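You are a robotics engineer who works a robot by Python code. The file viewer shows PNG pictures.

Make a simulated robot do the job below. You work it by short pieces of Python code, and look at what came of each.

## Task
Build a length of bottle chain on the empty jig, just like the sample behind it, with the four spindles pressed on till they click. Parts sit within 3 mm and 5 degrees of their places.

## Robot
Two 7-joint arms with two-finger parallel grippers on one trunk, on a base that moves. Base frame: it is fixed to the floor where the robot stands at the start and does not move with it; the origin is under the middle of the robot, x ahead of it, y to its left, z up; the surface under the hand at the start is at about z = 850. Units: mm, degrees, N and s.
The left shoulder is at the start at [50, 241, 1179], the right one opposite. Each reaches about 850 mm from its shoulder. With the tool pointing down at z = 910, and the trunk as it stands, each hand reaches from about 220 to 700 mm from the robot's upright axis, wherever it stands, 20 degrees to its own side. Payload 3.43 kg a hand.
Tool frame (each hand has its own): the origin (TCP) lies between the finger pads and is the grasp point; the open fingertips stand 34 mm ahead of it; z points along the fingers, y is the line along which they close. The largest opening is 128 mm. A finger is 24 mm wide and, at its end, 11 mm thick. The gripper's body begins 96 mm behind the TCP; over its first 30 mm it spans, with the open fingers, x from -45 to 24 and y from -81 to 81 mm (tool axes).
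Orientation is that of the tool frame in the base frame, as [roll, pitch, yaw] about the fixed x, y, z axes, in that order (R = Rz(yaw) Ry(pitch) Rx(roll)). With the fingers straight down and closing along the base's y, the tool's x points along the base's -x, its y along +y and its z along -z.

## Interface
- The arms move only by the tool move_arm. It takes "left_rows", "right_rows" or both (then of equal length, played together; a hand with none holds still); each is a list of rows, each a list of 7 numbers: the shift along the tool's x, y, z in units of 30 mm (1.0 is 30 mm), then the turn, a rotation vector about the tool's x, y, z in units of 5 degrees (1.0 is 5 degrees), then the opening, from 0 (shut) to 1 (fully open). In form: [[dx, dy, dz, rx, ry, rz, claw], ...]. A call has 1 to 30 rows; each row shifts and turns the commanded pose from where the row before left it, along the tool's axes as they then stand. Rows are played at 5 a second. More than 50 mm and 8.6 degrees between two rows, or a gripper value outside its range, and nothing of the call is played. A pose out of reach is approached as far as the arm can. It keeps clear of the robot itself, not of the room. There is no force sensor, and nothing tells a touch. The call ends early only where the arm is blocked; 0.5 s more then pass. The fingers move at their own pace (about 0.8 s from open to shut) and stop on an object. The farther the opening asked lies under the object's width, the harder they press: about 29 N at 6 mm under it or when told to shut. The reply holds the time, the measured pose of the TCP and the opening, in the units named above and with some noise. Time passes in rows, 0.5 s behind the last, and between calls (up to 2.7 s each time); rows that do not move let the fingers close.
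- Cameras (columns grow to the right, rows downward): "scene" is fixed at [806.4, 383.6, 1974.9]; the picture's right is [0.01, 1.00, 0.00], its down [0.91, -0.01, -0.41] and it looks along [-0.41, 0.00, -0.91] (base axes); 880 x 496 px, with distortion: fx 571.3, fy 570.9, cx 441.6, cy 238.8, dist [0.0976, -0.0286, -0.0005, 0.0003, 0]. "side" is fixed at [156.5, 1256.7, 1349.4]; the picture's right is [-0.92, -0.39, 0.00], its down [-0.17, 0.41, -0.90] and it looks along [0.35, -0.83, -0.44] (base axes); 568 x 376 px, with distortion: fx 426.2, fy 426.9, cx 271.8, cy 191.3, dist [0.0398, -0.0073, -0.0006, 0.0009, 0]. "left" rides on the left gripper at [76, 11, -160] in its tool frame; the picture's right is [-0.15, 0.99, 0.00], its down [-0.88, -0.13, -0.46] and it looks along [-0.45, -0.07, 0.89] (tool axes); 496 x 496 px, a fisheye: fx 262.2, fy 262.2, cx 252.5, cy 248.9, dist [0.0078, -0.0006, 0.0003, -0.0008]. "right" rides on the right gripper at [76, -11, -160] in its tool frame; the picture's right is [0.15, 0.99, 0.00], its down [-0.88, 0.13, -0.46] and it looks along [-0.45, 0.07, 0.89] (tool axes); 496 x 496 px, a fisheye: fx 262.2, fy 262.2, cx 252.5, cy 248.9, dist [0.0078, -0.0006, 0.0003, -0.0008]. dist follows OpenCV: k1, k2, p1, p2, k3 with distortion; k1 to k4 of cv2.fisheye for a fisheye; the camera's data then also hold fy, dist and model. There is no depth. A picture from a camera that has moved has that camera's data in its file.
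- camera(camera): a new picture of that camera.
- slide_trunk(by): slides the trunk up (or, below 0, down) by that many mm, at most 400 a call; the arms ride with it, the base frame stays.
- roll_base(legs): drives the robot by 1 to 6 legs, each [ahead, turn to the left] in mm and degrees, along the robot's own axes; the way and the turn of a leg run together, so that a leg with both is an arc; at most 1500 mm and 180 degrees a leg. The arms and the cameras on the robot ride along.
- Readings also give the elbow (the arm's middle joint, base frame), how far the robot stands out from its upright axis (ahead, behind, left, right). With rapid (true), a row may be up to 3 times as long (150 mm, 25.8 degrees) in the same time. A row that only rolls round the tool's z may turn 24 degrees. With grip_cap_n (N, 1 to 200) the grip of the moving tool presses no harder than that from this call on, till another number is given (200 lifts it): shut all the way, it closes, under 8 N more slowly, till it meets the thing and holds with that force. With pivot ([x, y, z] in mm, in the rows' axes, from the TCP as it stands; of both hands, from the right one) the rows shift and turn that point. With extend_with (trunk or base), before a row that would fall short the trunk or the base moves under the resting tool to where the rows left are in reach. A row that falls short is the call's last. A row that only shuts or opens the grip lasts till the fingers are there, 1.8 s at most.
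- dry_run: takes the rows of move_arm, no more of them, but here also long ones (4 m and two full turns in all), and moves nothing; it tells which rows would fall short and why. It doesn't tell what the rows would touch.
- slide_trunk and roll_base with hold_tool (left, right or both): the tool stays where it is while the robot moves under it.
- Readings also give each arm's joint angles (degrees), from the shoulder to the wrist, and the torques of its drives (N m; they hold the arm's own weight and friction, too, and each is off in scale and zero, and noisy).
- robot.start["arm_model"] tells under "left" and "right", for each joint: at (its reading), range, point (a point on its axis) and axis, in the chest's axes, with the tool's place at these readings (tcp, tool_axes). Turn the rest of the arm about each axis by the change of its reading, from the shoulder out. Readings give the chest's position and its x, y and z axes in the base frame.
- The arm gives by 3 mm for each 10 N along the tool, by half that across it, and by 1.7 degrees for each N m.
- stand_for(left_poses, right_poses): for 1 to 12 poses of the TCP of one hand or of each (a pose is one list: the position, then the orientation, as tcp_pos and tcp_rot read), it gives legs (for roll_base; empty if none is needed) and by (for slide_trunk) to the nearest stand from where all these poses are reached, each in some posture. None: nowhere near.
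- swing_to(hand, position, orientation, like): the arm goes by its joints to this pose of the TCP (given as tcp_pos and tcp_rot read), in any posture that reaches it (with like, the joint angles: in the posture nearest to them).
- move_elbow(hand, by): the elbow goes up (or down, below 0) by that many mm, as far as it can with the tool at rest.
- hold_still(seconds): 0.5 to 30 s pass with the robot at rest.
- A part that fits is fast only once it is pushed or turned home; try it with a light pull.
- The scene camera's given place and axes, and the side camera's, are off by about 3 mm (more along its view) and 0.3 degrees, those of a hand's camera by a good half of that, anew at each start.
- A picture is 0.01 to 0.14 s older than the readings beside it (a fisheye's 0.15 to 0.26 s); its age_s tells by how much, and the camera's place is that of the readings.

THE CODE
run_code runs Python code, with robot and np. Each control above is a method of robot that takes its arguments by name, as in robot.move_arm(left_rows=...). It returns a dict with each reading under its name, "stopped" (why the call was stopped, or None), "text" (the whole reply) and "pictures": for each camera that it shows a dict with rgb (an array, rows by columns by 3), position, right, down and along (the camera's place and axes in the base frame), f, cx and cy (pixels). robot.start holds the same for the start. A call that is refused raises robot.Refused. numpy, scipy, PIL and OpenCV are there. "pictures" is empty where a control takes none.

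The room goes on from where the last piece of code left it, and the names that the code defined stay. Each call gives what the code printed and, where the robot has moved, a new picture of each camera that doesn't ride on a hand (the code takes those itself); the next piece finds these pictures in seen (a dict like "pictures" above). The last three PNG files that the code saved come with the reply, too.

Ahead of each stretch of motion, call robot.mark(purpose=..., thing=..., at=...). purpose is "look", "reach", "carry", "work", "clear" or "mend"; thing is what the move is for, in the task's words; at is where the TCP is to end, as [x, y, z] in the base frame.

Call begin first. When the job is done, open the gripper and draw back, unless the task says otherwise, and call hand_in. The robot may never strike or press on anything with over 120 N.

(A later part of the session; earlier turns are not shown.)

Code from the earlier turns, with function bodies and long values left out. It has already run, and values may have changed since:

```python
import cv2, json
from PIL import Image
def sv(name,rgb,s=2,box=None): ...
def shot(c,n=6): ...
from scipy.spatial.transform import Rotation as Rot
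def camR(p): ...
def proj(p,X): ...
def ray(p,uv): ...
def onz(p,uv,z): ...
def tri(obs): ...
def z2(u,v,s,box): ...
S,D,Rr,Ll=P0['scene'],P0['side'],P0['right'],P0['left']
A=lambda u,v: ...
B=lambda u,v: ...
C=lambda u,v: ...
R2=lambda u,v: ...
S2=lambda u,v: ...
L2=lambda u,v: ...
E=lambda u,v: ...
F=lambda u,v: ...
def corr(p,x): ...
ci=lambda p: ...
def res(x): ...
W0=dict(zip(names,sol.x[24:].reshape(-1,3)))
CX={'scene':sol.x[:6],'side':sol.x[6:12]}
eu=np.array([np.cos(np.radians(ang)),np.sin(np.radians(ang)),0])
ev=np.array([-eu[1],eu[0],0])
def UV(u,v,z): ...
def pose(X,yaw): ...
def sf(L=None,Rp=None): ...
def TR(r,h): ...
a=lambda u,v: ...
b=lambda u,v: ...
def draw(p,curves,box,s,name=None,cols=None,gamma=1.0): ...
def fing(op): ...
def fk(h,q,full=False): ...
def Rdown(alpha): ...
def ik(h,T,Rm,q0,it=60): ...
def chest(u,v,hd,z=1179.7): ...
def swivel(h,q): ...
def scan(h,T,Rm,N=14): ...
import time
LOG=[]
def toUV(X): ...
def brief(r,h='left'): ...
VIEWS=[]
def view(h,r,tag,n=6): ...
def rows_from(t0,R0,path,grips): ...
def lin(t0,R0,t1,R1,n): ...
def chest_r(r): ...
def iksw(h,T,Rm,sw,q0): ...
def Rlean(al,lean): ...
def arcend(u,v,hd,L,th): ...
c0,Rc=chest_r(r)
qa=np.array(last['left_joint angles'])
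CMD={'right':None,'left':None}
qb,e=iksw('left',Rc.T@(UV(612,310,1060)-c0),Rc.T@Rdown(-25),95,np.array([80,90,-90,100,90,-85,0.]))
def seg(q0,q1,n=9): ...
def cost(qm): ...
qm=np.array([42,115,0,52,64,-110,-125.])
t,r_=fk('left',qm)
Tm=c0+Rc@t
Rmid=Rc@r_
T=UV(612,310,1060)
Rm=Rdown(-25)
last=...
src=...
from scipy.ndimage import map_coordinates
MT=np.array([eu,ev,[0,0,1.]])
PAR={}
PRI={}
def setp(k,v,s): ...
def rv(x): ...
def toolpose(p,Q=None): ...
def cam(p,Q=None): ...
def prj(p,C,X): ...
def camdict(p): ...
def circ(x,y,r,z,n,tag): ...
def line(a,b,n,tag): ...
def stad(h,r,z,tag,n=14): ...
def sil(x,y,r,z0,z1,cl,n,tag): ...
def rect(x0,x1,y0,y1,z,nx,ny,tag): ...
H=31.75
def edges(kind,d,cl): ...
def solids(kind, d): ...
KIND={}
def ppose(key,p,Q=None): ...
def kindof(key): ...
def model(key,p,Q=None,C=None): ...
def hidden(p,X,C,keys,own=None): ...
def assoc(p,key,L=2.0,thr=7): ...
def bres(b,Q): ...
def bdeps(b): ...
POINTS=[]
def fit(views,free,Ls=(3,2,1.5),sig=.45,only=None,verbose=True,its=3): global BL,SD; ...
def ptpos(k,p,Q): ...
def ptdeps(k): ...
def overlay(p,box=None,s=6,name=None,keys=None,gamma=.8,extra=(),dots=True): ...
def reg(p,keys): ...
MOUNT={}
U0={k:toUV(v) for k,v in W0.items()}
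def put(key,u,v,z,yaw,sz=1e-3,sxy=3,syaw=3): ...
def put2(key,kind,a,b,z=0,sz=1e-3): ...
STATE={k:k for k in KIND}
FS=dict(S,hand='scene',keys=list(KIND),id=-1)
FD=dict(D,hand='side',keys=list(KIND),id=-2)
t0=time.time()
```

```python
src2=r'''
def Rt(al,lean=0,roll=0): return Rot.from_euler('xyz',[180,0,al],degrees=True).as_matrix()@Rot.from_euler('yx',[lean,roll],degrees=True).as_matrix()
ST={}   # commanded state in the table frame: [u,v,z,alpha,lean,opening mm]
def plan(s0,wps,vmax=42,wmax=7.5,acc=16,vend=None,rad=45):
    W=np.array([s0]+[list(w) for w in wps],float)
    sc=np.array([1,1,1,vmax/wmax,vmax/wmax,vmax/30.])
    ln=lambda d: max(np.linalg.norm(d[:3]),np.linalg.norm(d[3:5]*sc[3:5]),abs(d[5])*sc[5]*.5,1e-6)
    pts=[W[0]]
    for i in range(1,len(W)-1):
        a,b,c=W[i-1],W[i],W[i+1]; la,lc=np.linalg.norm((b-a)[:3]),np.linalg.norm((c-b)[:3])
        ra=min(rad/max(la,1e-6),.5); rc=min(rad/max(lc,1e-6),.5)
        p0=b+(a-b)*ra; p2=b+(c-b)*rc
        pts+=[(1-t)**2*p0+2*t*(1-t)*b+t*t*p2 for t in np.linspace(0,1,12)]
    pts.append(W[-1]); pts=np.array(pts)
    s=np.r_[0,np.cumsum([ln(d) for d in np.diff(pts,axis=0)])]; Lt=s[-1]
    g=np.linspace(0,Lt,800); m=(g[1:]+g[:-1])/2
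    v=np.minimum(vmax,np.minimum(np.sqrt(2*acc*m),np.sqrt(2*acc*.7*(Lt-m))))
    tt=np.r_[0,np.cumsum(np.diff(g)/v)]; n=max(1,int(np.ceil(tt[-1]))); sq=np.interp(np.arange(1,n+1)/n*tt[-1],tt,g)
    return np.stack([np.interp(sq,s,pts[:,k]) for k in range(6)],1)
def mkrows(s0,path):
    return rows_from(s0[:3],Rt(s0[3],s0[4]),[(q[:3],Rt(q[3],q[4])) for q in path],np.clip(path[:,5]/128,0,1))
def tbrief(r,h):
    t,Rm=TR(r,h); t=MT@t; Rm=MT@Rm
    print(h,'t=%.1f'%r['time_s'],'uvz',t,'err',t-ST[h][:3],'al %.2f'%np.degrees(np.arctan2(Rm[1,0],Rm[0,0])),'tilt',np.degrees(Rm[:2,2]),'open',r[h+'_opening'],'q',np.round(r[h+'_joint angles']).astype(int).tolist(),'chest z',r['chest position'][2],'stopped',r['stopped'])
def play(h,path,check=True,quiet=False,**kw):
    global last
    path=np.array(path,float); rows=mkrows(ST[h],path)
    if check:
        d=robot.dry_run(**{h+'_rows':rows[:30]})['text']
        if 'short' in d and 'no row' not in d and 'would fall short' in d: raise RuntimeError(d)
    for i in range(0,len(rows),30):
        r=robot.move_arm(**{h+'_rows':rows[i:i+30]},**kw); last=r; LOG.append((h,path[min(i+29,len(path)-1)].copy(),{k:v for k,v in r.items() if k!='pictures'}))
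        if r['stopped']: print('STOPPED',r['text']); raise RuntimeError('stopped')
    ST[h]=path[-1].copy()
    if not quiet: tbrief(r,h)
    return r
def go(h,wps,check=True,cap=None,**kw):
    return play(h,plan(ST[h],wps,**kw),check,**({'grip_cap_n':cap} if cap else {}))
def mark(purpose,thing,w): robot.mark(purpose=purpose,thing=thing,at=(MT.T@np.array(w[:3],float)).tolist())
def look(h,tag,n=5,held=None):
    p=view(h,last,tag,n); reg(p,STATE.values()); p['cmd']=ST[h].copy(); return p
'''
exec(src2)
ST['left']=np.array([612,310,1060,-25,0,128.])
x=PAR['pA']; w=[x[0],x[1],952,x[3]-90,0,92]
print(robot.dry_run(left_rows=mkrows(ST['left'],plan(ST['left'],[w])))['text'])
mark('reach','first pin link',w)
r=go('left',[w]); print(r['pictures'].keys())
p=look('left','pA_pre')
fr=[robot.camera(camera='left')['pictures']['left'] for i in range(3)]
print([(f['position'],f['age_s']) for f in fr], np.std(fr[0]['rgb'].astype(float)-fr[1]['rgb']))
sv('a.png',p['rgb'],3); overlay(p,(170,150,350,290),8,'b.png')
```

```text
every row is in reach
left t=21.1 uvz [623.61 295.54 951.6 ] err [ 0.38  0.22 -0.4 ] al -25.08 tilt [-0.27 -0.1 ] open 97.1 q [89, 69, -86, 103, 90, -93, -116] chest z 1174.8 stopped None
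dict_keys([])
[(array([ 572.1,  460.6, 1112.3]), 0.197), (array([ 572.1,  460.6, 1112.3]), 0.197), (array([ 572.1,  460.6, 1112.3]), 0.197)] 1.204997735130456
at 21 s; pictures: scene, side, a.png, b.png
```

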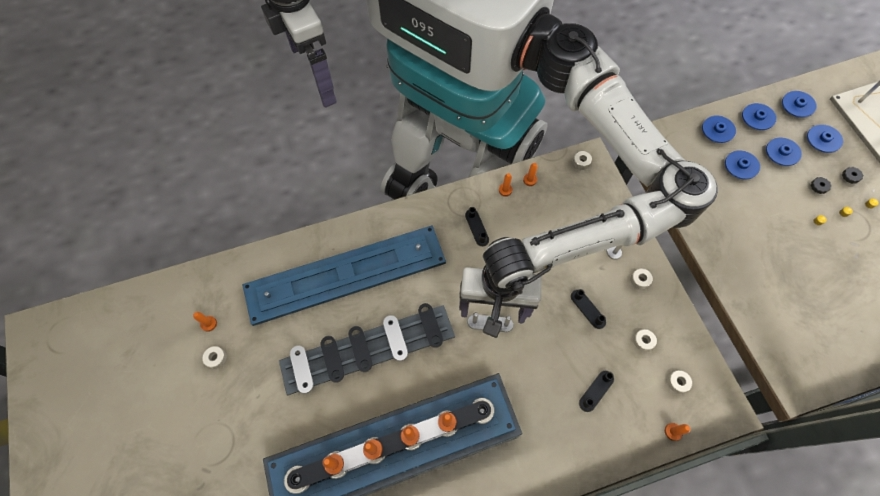

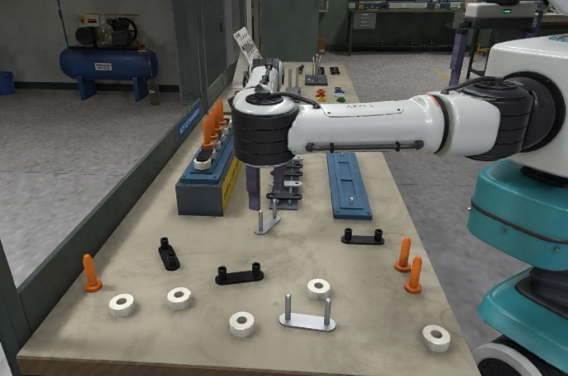

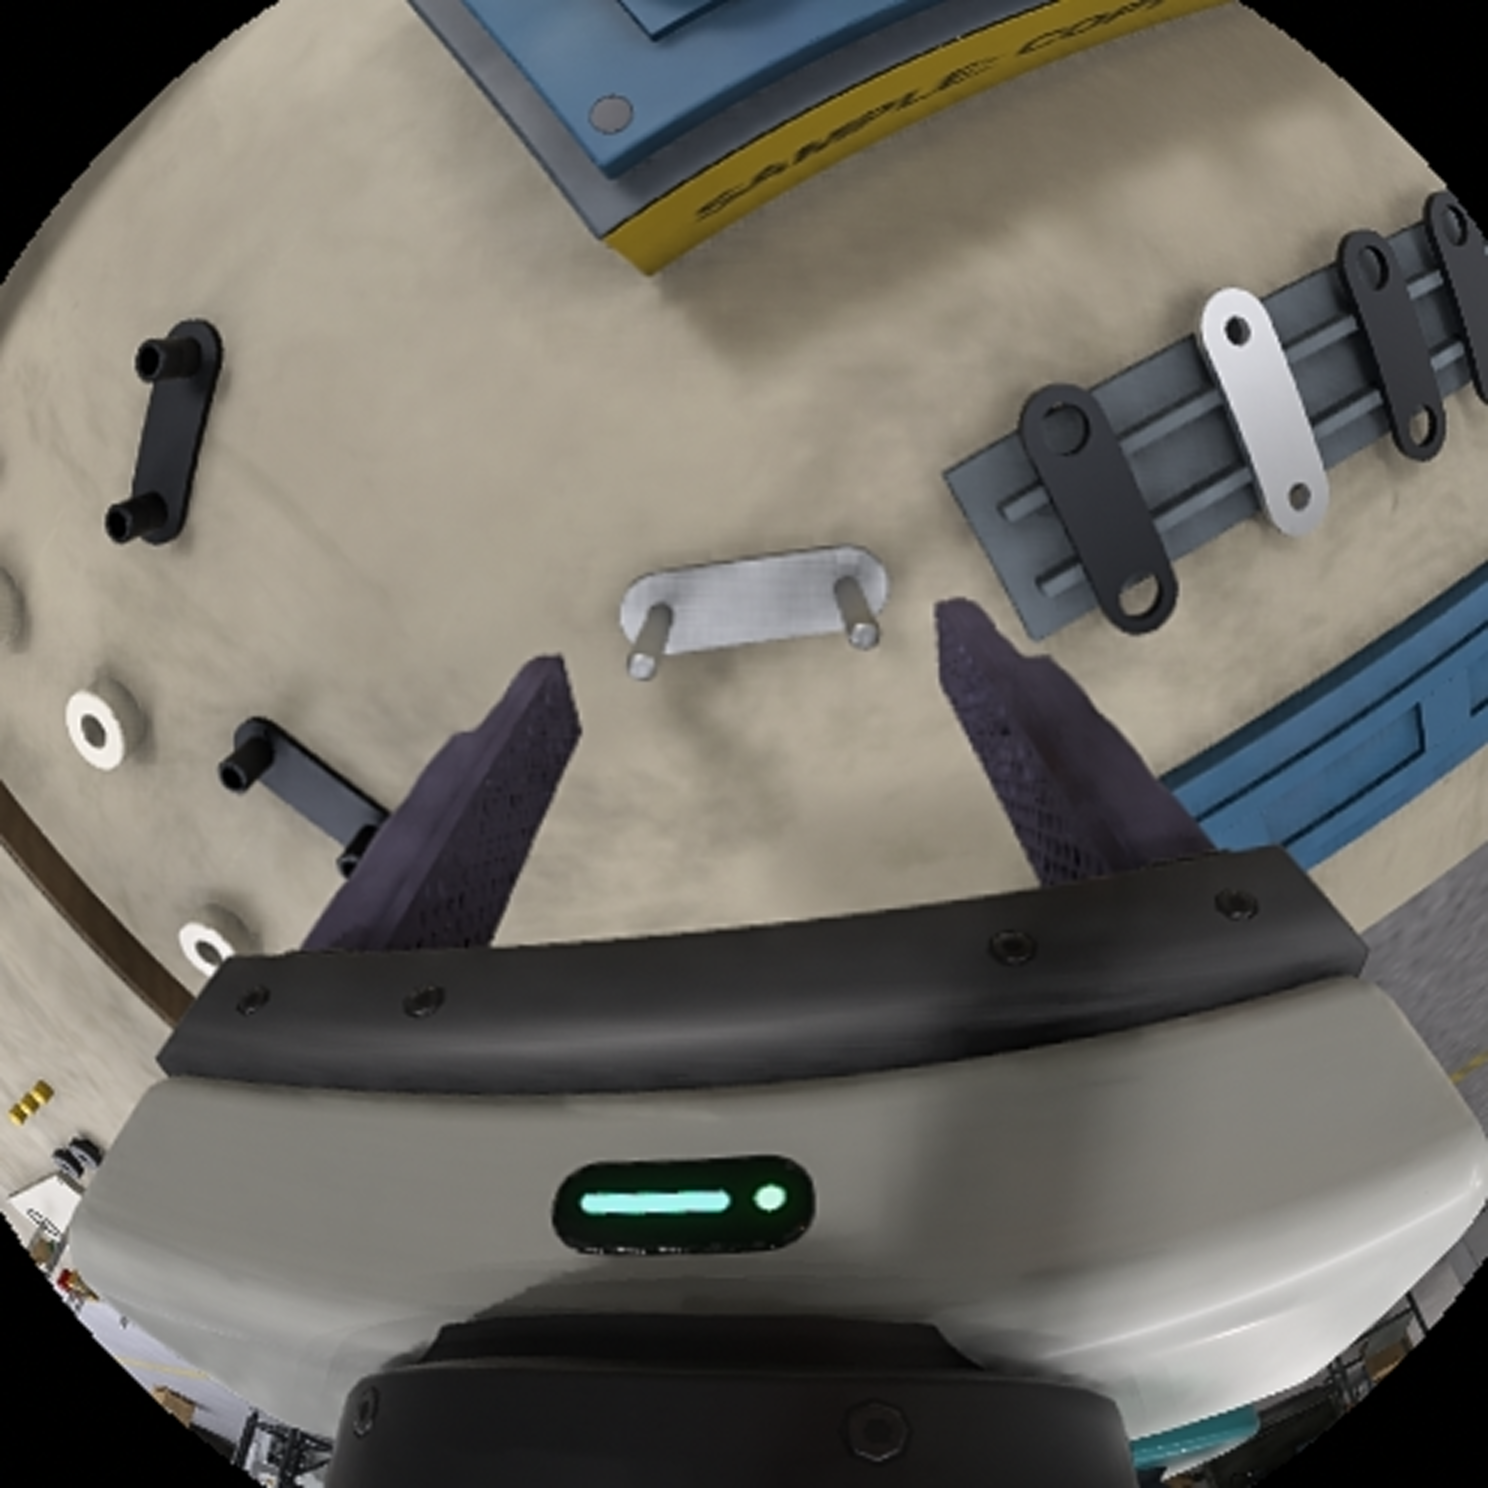

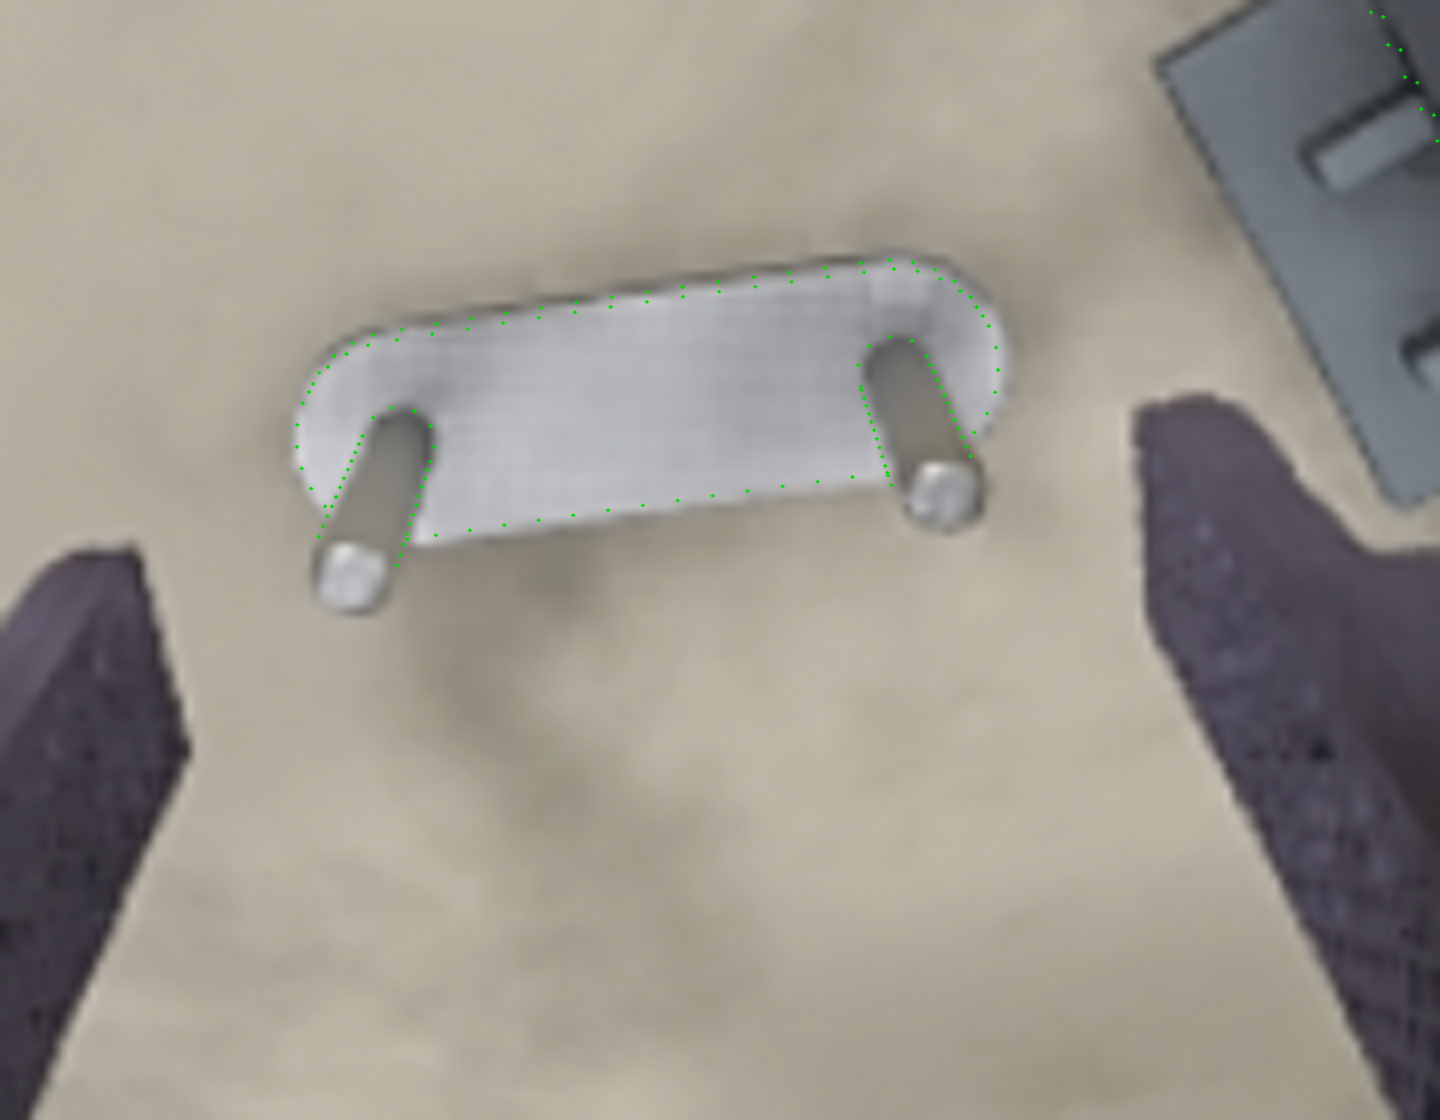

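```python
old=VIEWS.pop(); 
def look(h,tag,n=5,op=None):
    p=view(h,last,tag,n); reg(p,STATE.values()); p['cmd']=ST[h].copy()
    if op is not None: p['open']=op
    p['keys']=p['keys']+['fing@h']
    return p
src3=r'''
_edges0=_edges0 if '_edges0' in globals() else edges
def edges(kind,d,cl,op=128):
    if kind=='pin':
        w,t,r,h=d; return [stad(H,w,t,'any')]+[sil(s*H,0,r,t+2,h-5,cl,12,'any') for s in (1,-1)]+[circ(s*H,0,r,t,14,'near') for s in (1,-1)]+[circ(s*H,0,r,h-3,14,'far') for s in (1,-1)]
    if kind=='outer':
        w,t,ri=d; return [stad(H,w,t,'any')]+[circ(s*H,0,ri,t,24,'near') for s in (1,-1)]+[circ(s*H,0,ri,t,24,'far') for s in (1,-1)]
    if kind=='fing':
        de,w,sl=d; o=[]
        for s in (1,-1):
            y=s*(op/2+de); o+=[line([-w+2,y,-34],[w-2,y,-34],14,'any'),line([-w,y,-31],[-w-sl,y,10],14,'any'),line([w,y+s*1.5,-34],[w,y+s*5,-34],5,'any')]
        return o
    return _edges0(kind,d,cl)
_solids0=_solids0 if '_solids0' in globals() else solids
def solids(kind,d): return [] if kind=='fing' else _solids0(kind,d)
def model(key,p,Q=None,C=None):
    Q=Q or PAR; C=C or cam(p,Q); o,Rm=ppose(key,p,Q); k=kindof(key); cl=(C[0]-o)@Rm
    E=edges(k,Q['d_'+k],cl,p.get('open',128)); X=np.vstack([e[0] for e in E])
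    return X@Rm.T+o,E,o,Rm,cl,C
_hidden0=_hidden0 if '_hidden0' in globals() else hidden
def hidden(p,X,C,keys,own=None):
    if own=='fing@h': return _hidden0(dict(p,hand='x'),X,C,[k for k in keys if k!=own],own)
    return _hidden0(p,X,C,[k for k in keys if k!='fing@h'],own)
'''
exec(src3)
KIND['fing']='fing'; setp('fing@h',np.zeros(6),1e-3); setp('d_fing',[1,12,0],[1.5,.7,1])
for q in VIEWS: q['keys']=q['keys']+['fing@h']
p=look('left','pA_pre',op=92); print(p['raw_pos'],old['raw_pos'])
setp('d_outer',[14.5,4.5,5],[1,.3,1]); setp('d_pin',[14.5,4.5,4.6,52],[1,.5,.5,2])
for k in ('o1','o2'): PAR[k][2]=15.5
fit(VIEWS+[FS,FD],list(PAR),Ls=(2.5,2,1.5),its=2)
overlay(p,(170,150,350,290),8,'b.png'); overlay(p,(300,60,496,300),6,'a.png')
```

```text
[ 572.1  460.6 1112.3] [ 572.1  460.6 1112.3]
m_left [-0.64  1.32  1.85  0.19 -0.07 -0.13] +- [0.29 0.19 0.57 0.04 0.05 0.04]
m_right [ 1.25  2.01  2.36 -0.14 -0.18  0.02] +- [0.32 0.23 0.57 0.05 0.06 0.04]
c_scene [ 2.44 -3.55  2.16 -0.08 -0.15  0.04] +- [0.96 0.94 0.83 0.04 0.05 0.04]
c_side [-0.47 -1.59  0.14 -0.04  0.03 -0.05] +- [0.6  0.49 0.65 0.01 0.02 0.03]
tz [849.41] +- [0.58]
d_pin [14.21  4.55  4.56 52.21] +- [0.04 0.12 0.03 1.29]
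d_bush [14.36  4.42  7.65 26.63  5.  ] +- [0.05 0.17 0.05 0.15 1.  ]
d_roller [19.55 17.01  8.15] +- [0.03 0.1  0.04]
d_inner [14.4   4.69  8.06] +- [0.06 0.22 0.1 ]
d_outer [14.67  4.5   4.69] +- [0.05 0.29 0.05]
d_spindle [14.94  6.47  7.62 67.6 ] +- [0.07 0.28 0.05 2.  ]
d_jig [205.02  44.67  13.16 195.88  36.13   3.86  17.     4.    32.5 ] +- [0.15 0.06 0.18 0.17 0.14 0.09 1.   0.17 1.  ]
pA [623.36 295.86   0.    65.08   0.     0.  ] +- [0.24 0.26 0.   0.1  0.   0.  ]
pB [533.25 602.3    0.    -5.66   0.     0.  ] +- [0.28 0.29 0.   0.14 0.   0.  ]
b1 [414.29 345.6    0.     0.99   0.     0.  ] +- [0.24 0.26 0.   0.14 0.   0.  ]
b2 [659.72 494.18   0.    15.     0.     0.  ] +- [0.27 0.28 0.   0.16 0.   0.  ]
b3 [811.67 439.38   0.   119.7    0.     0.  ] +- [0.3  0.31 0.   0.13 0.   0.  ]
i1 [592.56 -20.81  15.63   0.11   0.     0.  ] +- [0.34 0.31 0.23 0.22 0.   0.  ]
i2 [591.66  35.33  15.58   0.22   0.     0.  ] +- [0.31 0.29 0.22 0.17 0.   0.  ]
i3 [592.   179.5   15.58   0.06   0.     0.  ] +- [0.26 0.26 0.2  0.13 0.   0.  ]
o1 [592.07 -80.55  16.06   0.21   0.     0.  ] +- [0.36 0.32 0.36 0.19 0.   0.  ]
o2 [593.39 105.98  16.01   0.06   0.     0.  ] +- [0.28 0.27 0.32 0.11 0.   0.  ]
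rR [ 511.68 -233.58    0.      0.      0.      0.  ] +- [0.41 0.39 0.   0.   0.   0.  ]
r1 [337.85 627.71   0.     0.     0.     0.  ] +- [0.31 0.32 0.   0.   0.   0.  ]
r2 [513.2  526.15   0.     0.     0.     0.  ] +- [0.27 0.28 0.   0.   0.   0.  ]
r3 [637.28 621.86   0.     0.     0.     0.  ] +- [0.3  0.31 0.   0.   0.   0.  ]
r4 [754.07 568.45   0.     0.     0.     0.  ] +- [0.31 0.32 0.   0.   0.   0.  ]
r5 [845.58 592.19   0.     0.     0.     0.  ] +- [0.34 0.35 0.   0.   0.   0.  ]
sR [ 438.64 -234.92    0.      0.      0.      0.  ] +- [0.41 0.4  0.   0.   0.   0.  ]
s1 [348.51 437.77   0.     0.     0.     0.  ] +- [0.26 0.29 0.   0.   0.   0.  ]
s2 [342.46 499.51   0.     0.     0.     0.  ] +- [0.28 0.29 0.   0.   0.   0.  ]
s3 [920.92 539.31   0.     0.     0.     0.  ] +- [0.36 0.38 0.   0.   0.   0.  ]
jig [426.93  49.29   0.    90.03   0.     0.  ] +- [0.27 0.28 0.   0.04 0.   0.  ]
v0 [ 0.36  0.21  0.25  0.03 -0.04  0.02] +- [0.43 0.42 0.42 0.07 0.07 0.05]
v1 [ 0.65 -0.38  0.23 -0.05 -0.02 -0.06] +- [0.38 0.36 0.35 0.06 0.06 0.05]
v2 [ 0.92  0.49 -0.62 -0.04  0.    0.08] +- [0.34 0.38 0.29 0.06 0.06 0.04]
v3 [-0.34  0.47  0.66  0.01 -0.02  0.04] +- [0.35 0.47 0.44 0.07 0.06 0.05]
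v4 [ 0.37  0.24  0.92  0.01 -0.    0.  ] +- [0.42 0.41 0.36 0.07 0.06 0.04]
v5 [-0.82 -0.36  0.61 -0.04 -0.02 -0.04] +- [0.35 0.47 0.44 0.07 0.06 0.05]
v6 [-1.79 -0.71 -1.24  0.    0.02  0.09] +- [0.31 0.31 0.26 0.05 0.06 0.04]
v7 [0. 0. 0. 0. 0. 0.] +- [0.6 0.6 0.6 0.1 0.1 0.1]
fing@h [0. 0. 0. 0. 0. 0.] +- [0. 0. 0. 0. 0. 0.]
d_fing [ 0.97 11.78  0.05] +- [0.19 0.06 0.16]
v8 [-0.54 -0.06 -0.81  0.04 -0.04  0.06] +- [0.3  0.3  0.27 0.05 0.06 0.04]
median |r| 0.10 px, n 9831
at 21 s; pictures: b.png, a.png
```

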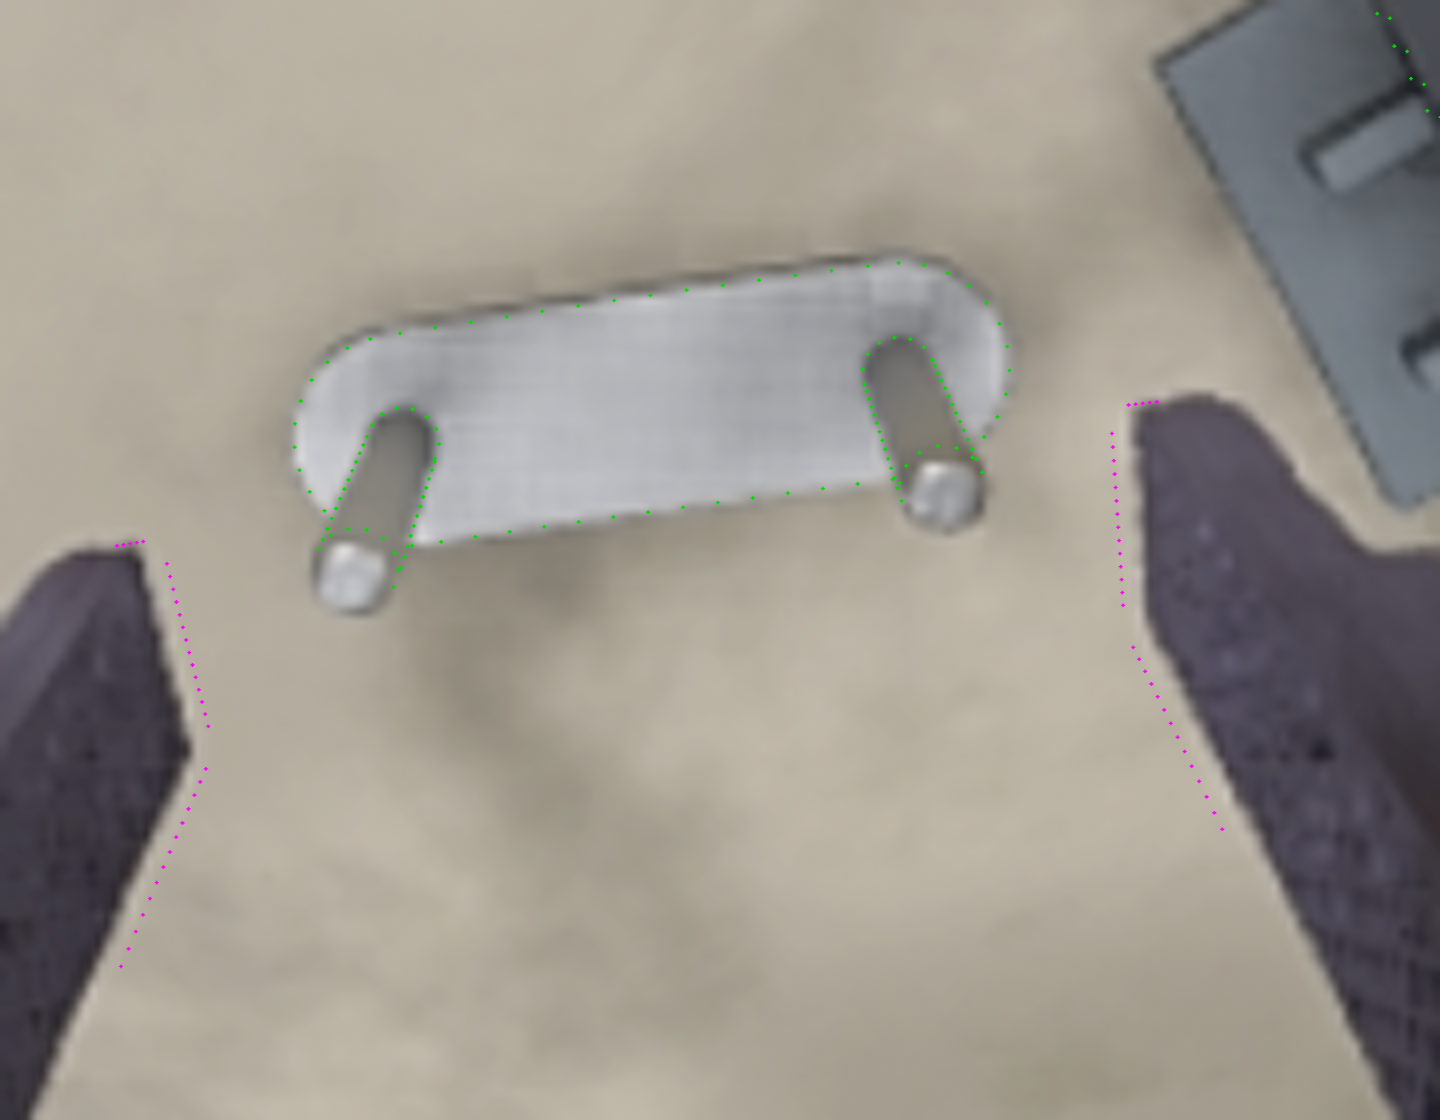

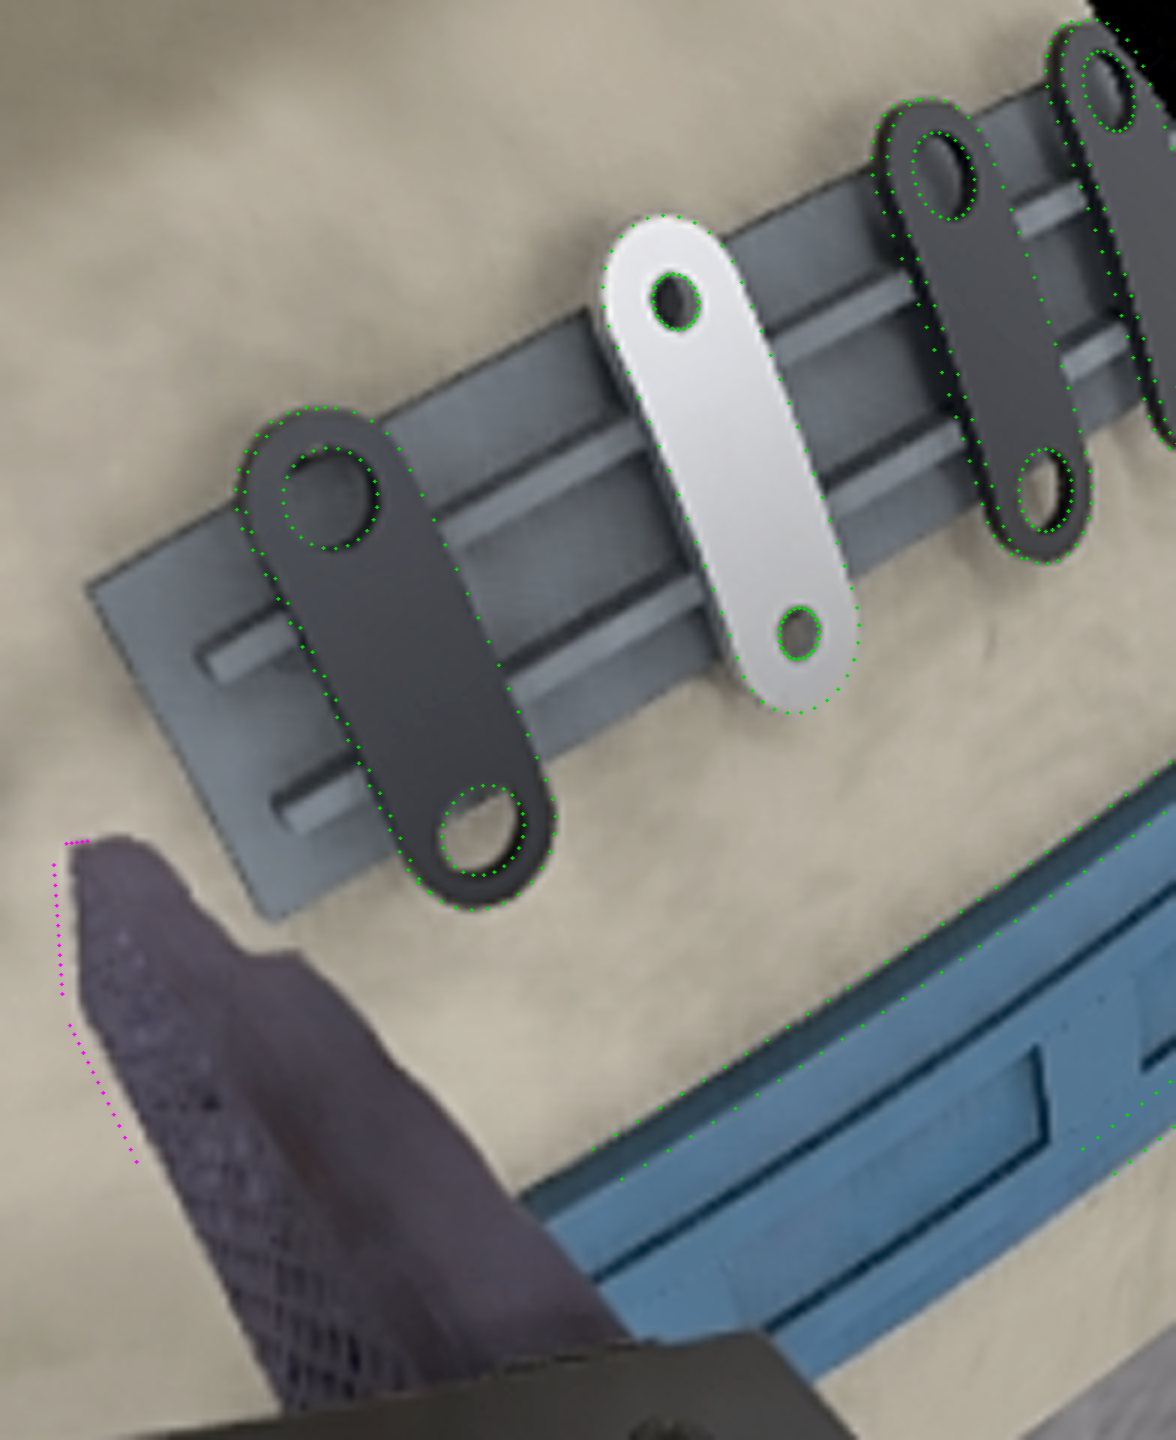

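```python
p['open']=97.1
PAR['d_pin'][3]=56; PRI['d_pin'][0][3]=56
del PAR['v7']; PAR['v7']=np.zeros(6)
for k in PAR:
    if k[0]=='v' and k[1:].isdigit(): PRI[k]=(np.zeros(6),np.array([.9,.9,.9,.12,.12,.12]))
_reg0=reg
def reg(p,keys):
    _reg0(p,keys); PRI['v%d'%p['id']]=(np.zeros(6),np.array([.9,.9,.9,.12,.12,.12])); return p
fit(VIEWS+[FS,FD],list(PAR),Ls=(2,1.5),its=2,verbose=False)
for k in ['m_left','m_right','tz','d_pin','d_fing','pA','jig','v6','v8']: print(k,PAR[k],SD[k])
def actual(p):
    t,Rm=toolpose(p); al=np.degrees(np.arctan2(Rm[1,0],Rm[0,0])); da=(al-p['cmd'][3]+180)%360-180
    return np.r_[t-p['cmd'][:3],da]
print('actual - commanded',actual(p))
_plan0=plan
def plan(s0,wps,**kw):
    # the opening changes in one step, on leaving the waypoint before
    W=[list(w) for w in wps]; path=_plan0(s0,W,**kw); ops=[s0[5]]+[w[5] for w in W]; cur=s0[5]; out=path.copy()
    lv=sorted(set(ops))
    for i in range(len(path)):
        o=path[i,5]; prev=path[i-1,5] if i else s0[5]
        if o>prev+.3: cur=min(l for l in lv if l>=o-1e-6)
        elif o<prev-.3: cur=max(l for l in lv if l<=o+1e-6)
        out[i,5]=cur
    out[-1,5]=W[-1][5]; return out
def hold(s,op,n=1): q=np.array(s,float); q[5]=op; return np.tile(q,(n,1))
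x=PAR['pA']; e=actual(p); w=[x[0]-e[0],x[1]-e[1],PAR['tz'][0]+24+34-e[2],x[3]-90-e[3],0,92]
mark('reach','first pin link',w)
path=np.vstack([plan(ST['left'],[w]),hold(w,92),hold(w,0)])
r=play('left',path,grip_cap_n=16)
p=look('left','pA_grip'); overlay(p,(170,170,350,310),8,'b.png')
```

```text
median |r| 0.10 px, n 9862
m_left [-0.85  1.34  2.06  0.19 -0.04 -0.1 ] [0.28 0.21 0.52 0.05 0.06 0.04]
m_right [ 1.03  2.07  2.76 -0.13 -0.16  0.02] [0.31 0.26 0.51 0.06 0.07 0.05]
tz [848.95] [0.6]
d_pin [14.22  4.56  4.57 55.22] [0.04 0.13 0.03 1.55]
d_fing [ 0.83 11.76  0.04] [0.17 0.06 0.15]
pA [623.18 295.79   0.    65.08   0.     0.  ] [0.32 0.33 0.   0.1  0.   0.  ]
jig [426.69  49.24   0.    90.02   0.     0.  ] [0.35 0.35 0.   0.04 0.   0.  ]
v6 [-1.95 -0.85 -1.44  0.01  0.01  0.1 ] [0.38 0.38 0.35 0.06 0.06 0.04]
v8 [-0.63 -0.2  -0.99  0.04 -0.04  0.07] [0.37 0.37 0.36 0.06 0.07 0.05]
actual - commanded [ 1.   -0.14 -1.01  0.03]
left t=23.6 uvz [622.47 296.24 908.2 ] err [0.29 0.31 0.24] al -25.08 tilt [-0.13 -0.05] open 72.4 q [84, 69, -89, 104, 87, -86, -116] chest z 1178.3 stopped None
at 24 s; pictures: scene, side, b.png
```

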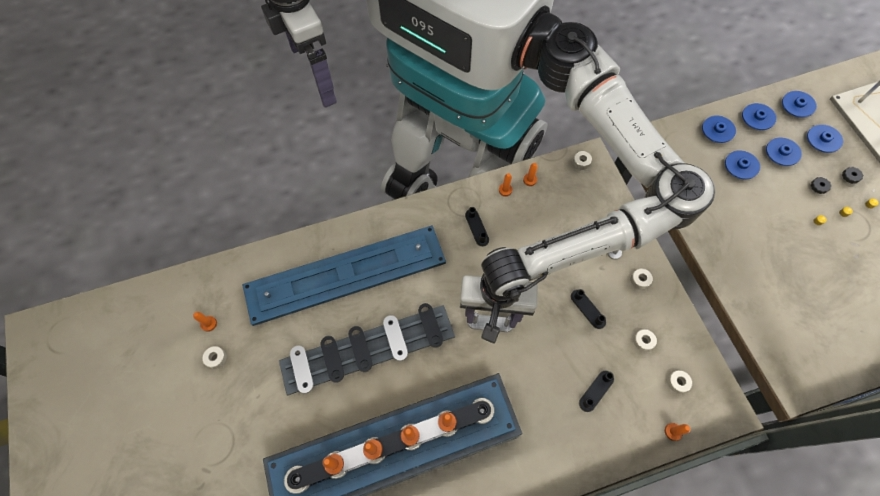

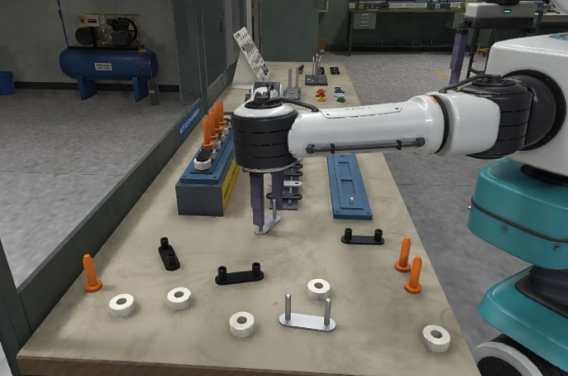

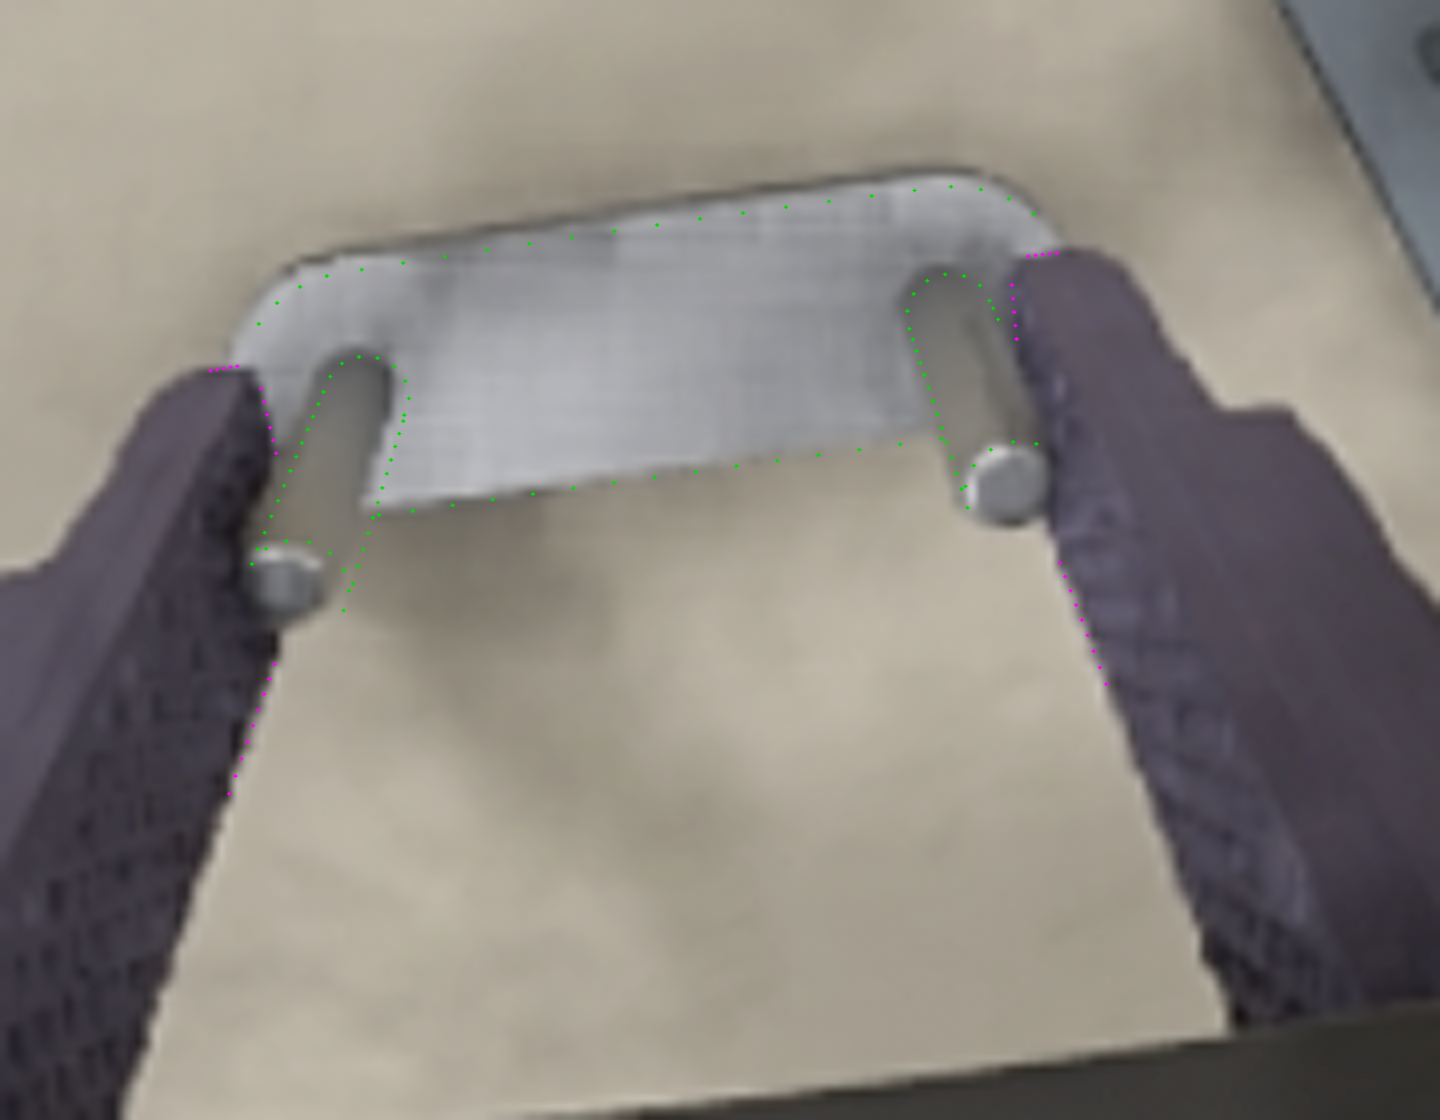

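```python
def solids(kind,d):
    if kind=='fing': return []
    if kind=='pin': w,t,r,h=d; return [(-H,H,w,0,t)]+[(s*H,s*H,r,0,h-3) for s in (1,-1)]
    return _solids0(kind,d)
CNT={}
def newstate(part,x,sig):
    CNT[part]=CNT.get(part,0)+1; k='%s@%d'%(part,CNT[part]); setp(k,x,sig); STATE[part]=k; return k
def swapkey(p,part,k): p['keys']=[q for q in p['keys'] if q.split('@')[0]!=part]+[k]
def tohand(part,p,sig=(1,.7,.3,1,.3,.3)):
    o,Rm=ppose(STATE[part],p); t,Rt_=toolpose(p); Rl=np.diag([1.,-1,-1])@Rt_.T@Rm
    yaw=np.degrees(np.arctan2(Rl[1,0],Rl[0,0])); tl=Rot.from_matrix(Rl@rv([0,0,-yaw])).as_rotvec(degrees=True)
    CNT[part]=CNT.get(part,0)+1; k='%s@%d@h'%(part,CNT[part]); setp(k,np.r_[Rt_.T@(o-t),yaw,tl[:2]],sig); STATE[part]=k; print('in hand',k,PAR[k]); return k
def vk(p): return 'v%d'%p['id']
k=newstate('pA',PAR['pA'],[1.5,1.5,1e-3,1.5,1e-3,1e-3]); swapkey(p,'pA',k)
fit([p],[vk(p),k],Ls=(3,2,1.5))
fit(VIEWS+[FS,FD],list(PAR),Ls=(1.5,),its=2,verbose=False)
for kk in ['m_left','tz','d_pin','d_fing','pA',k,'jig',vk(p)]: print(kk,PAR[kk],SD[kk])
print('actual - commanded',actual(p))
overlay(p,(170,170,350,310),8,'b.png')
kh=tohand('pA',p)
def jigpos(i):  # i: 1..6, or halves
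    x=PAR['jig']; a=np.radians(x[3]); return x[:2]+(i-3.5)*63.5*np.array([np.cos(a),np.sin(a)])
s=ST['left']; J=jigpos(2.5); w=[J[0],J[1],PAR['tz'][0]+17+22+PAR[kh][2],0,0,0]
mark('carry','first pin link',w)
r=go('left',[[s[0],s[1],972,s[3],0,0],[J[0]+25,J[1]+40,968,0,0,0],w])
p=look('left','pA_hover'); sv('a.png',p['rgb'],3); overlay(p,(60,130,460,320),4,'c.png')
```

```text
v9 [-1.32 -0.   -0.84  0.01 -0.02  0.04] +- [0.08 0.1  0.07 0.03 0.05 0.02]
pA@1 [623.55 296.05   0.    65.22   0.     0.  ] +- [0.09 0.12 0.   0.15 0.   0.  ]
median |r| 0.11 px, n 489
median |r| 0.11 px, n 10462
m_left [-0.92  1.35  2.23  0.19 -0.04 -0.1 ] [0.24 0.19 0.4  0.04 0.06 0.04]
tz [848.8] [0.5]
d_pin [14.23  4.59  4.58 54.84] [0.04 0.12 0.03 0.22]
d_fing [ 0.78 11.75  0.05] [0.12 0.06 0.15]
pA [623.29 295.76   0.    65.07   0.     0.  ] [0.29 0.3  0.   0.1  0.   0.  ]
pA@1 [623.66 296.     0.    65.17   0.     0.  ] [0.3  0.32 0.   0.16 0.   0.  ]
jig [426.78  49.19   0.    90.02   0.     0.  ] [0.33 0.33 0.   0.04 0.   0.  ]
v9 [-1.11 -0.09 -0.75  0.02 -0.01  0.04] [0.32 0.33 0.34 0.06 0.06 0.04]
actual - commanded [ 0.76  0.4  -0.65 -0.04]
in hand pA@2@h [ 0.91 -0.13 58.51 90.17  0.12 -0.12]
left t=26.9 uvz [425.83 -15.61 945.2 ] err [-0.97 -1.3  -1.11] al -0.18 tilt [-0.2 -0.1] open 72.3 q [89, 3, -87, 51, 88, -91, -78] chest z 1178.1 stopped None
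at 27 s; pictures: scene, side, b.png, a.png, c.png
```

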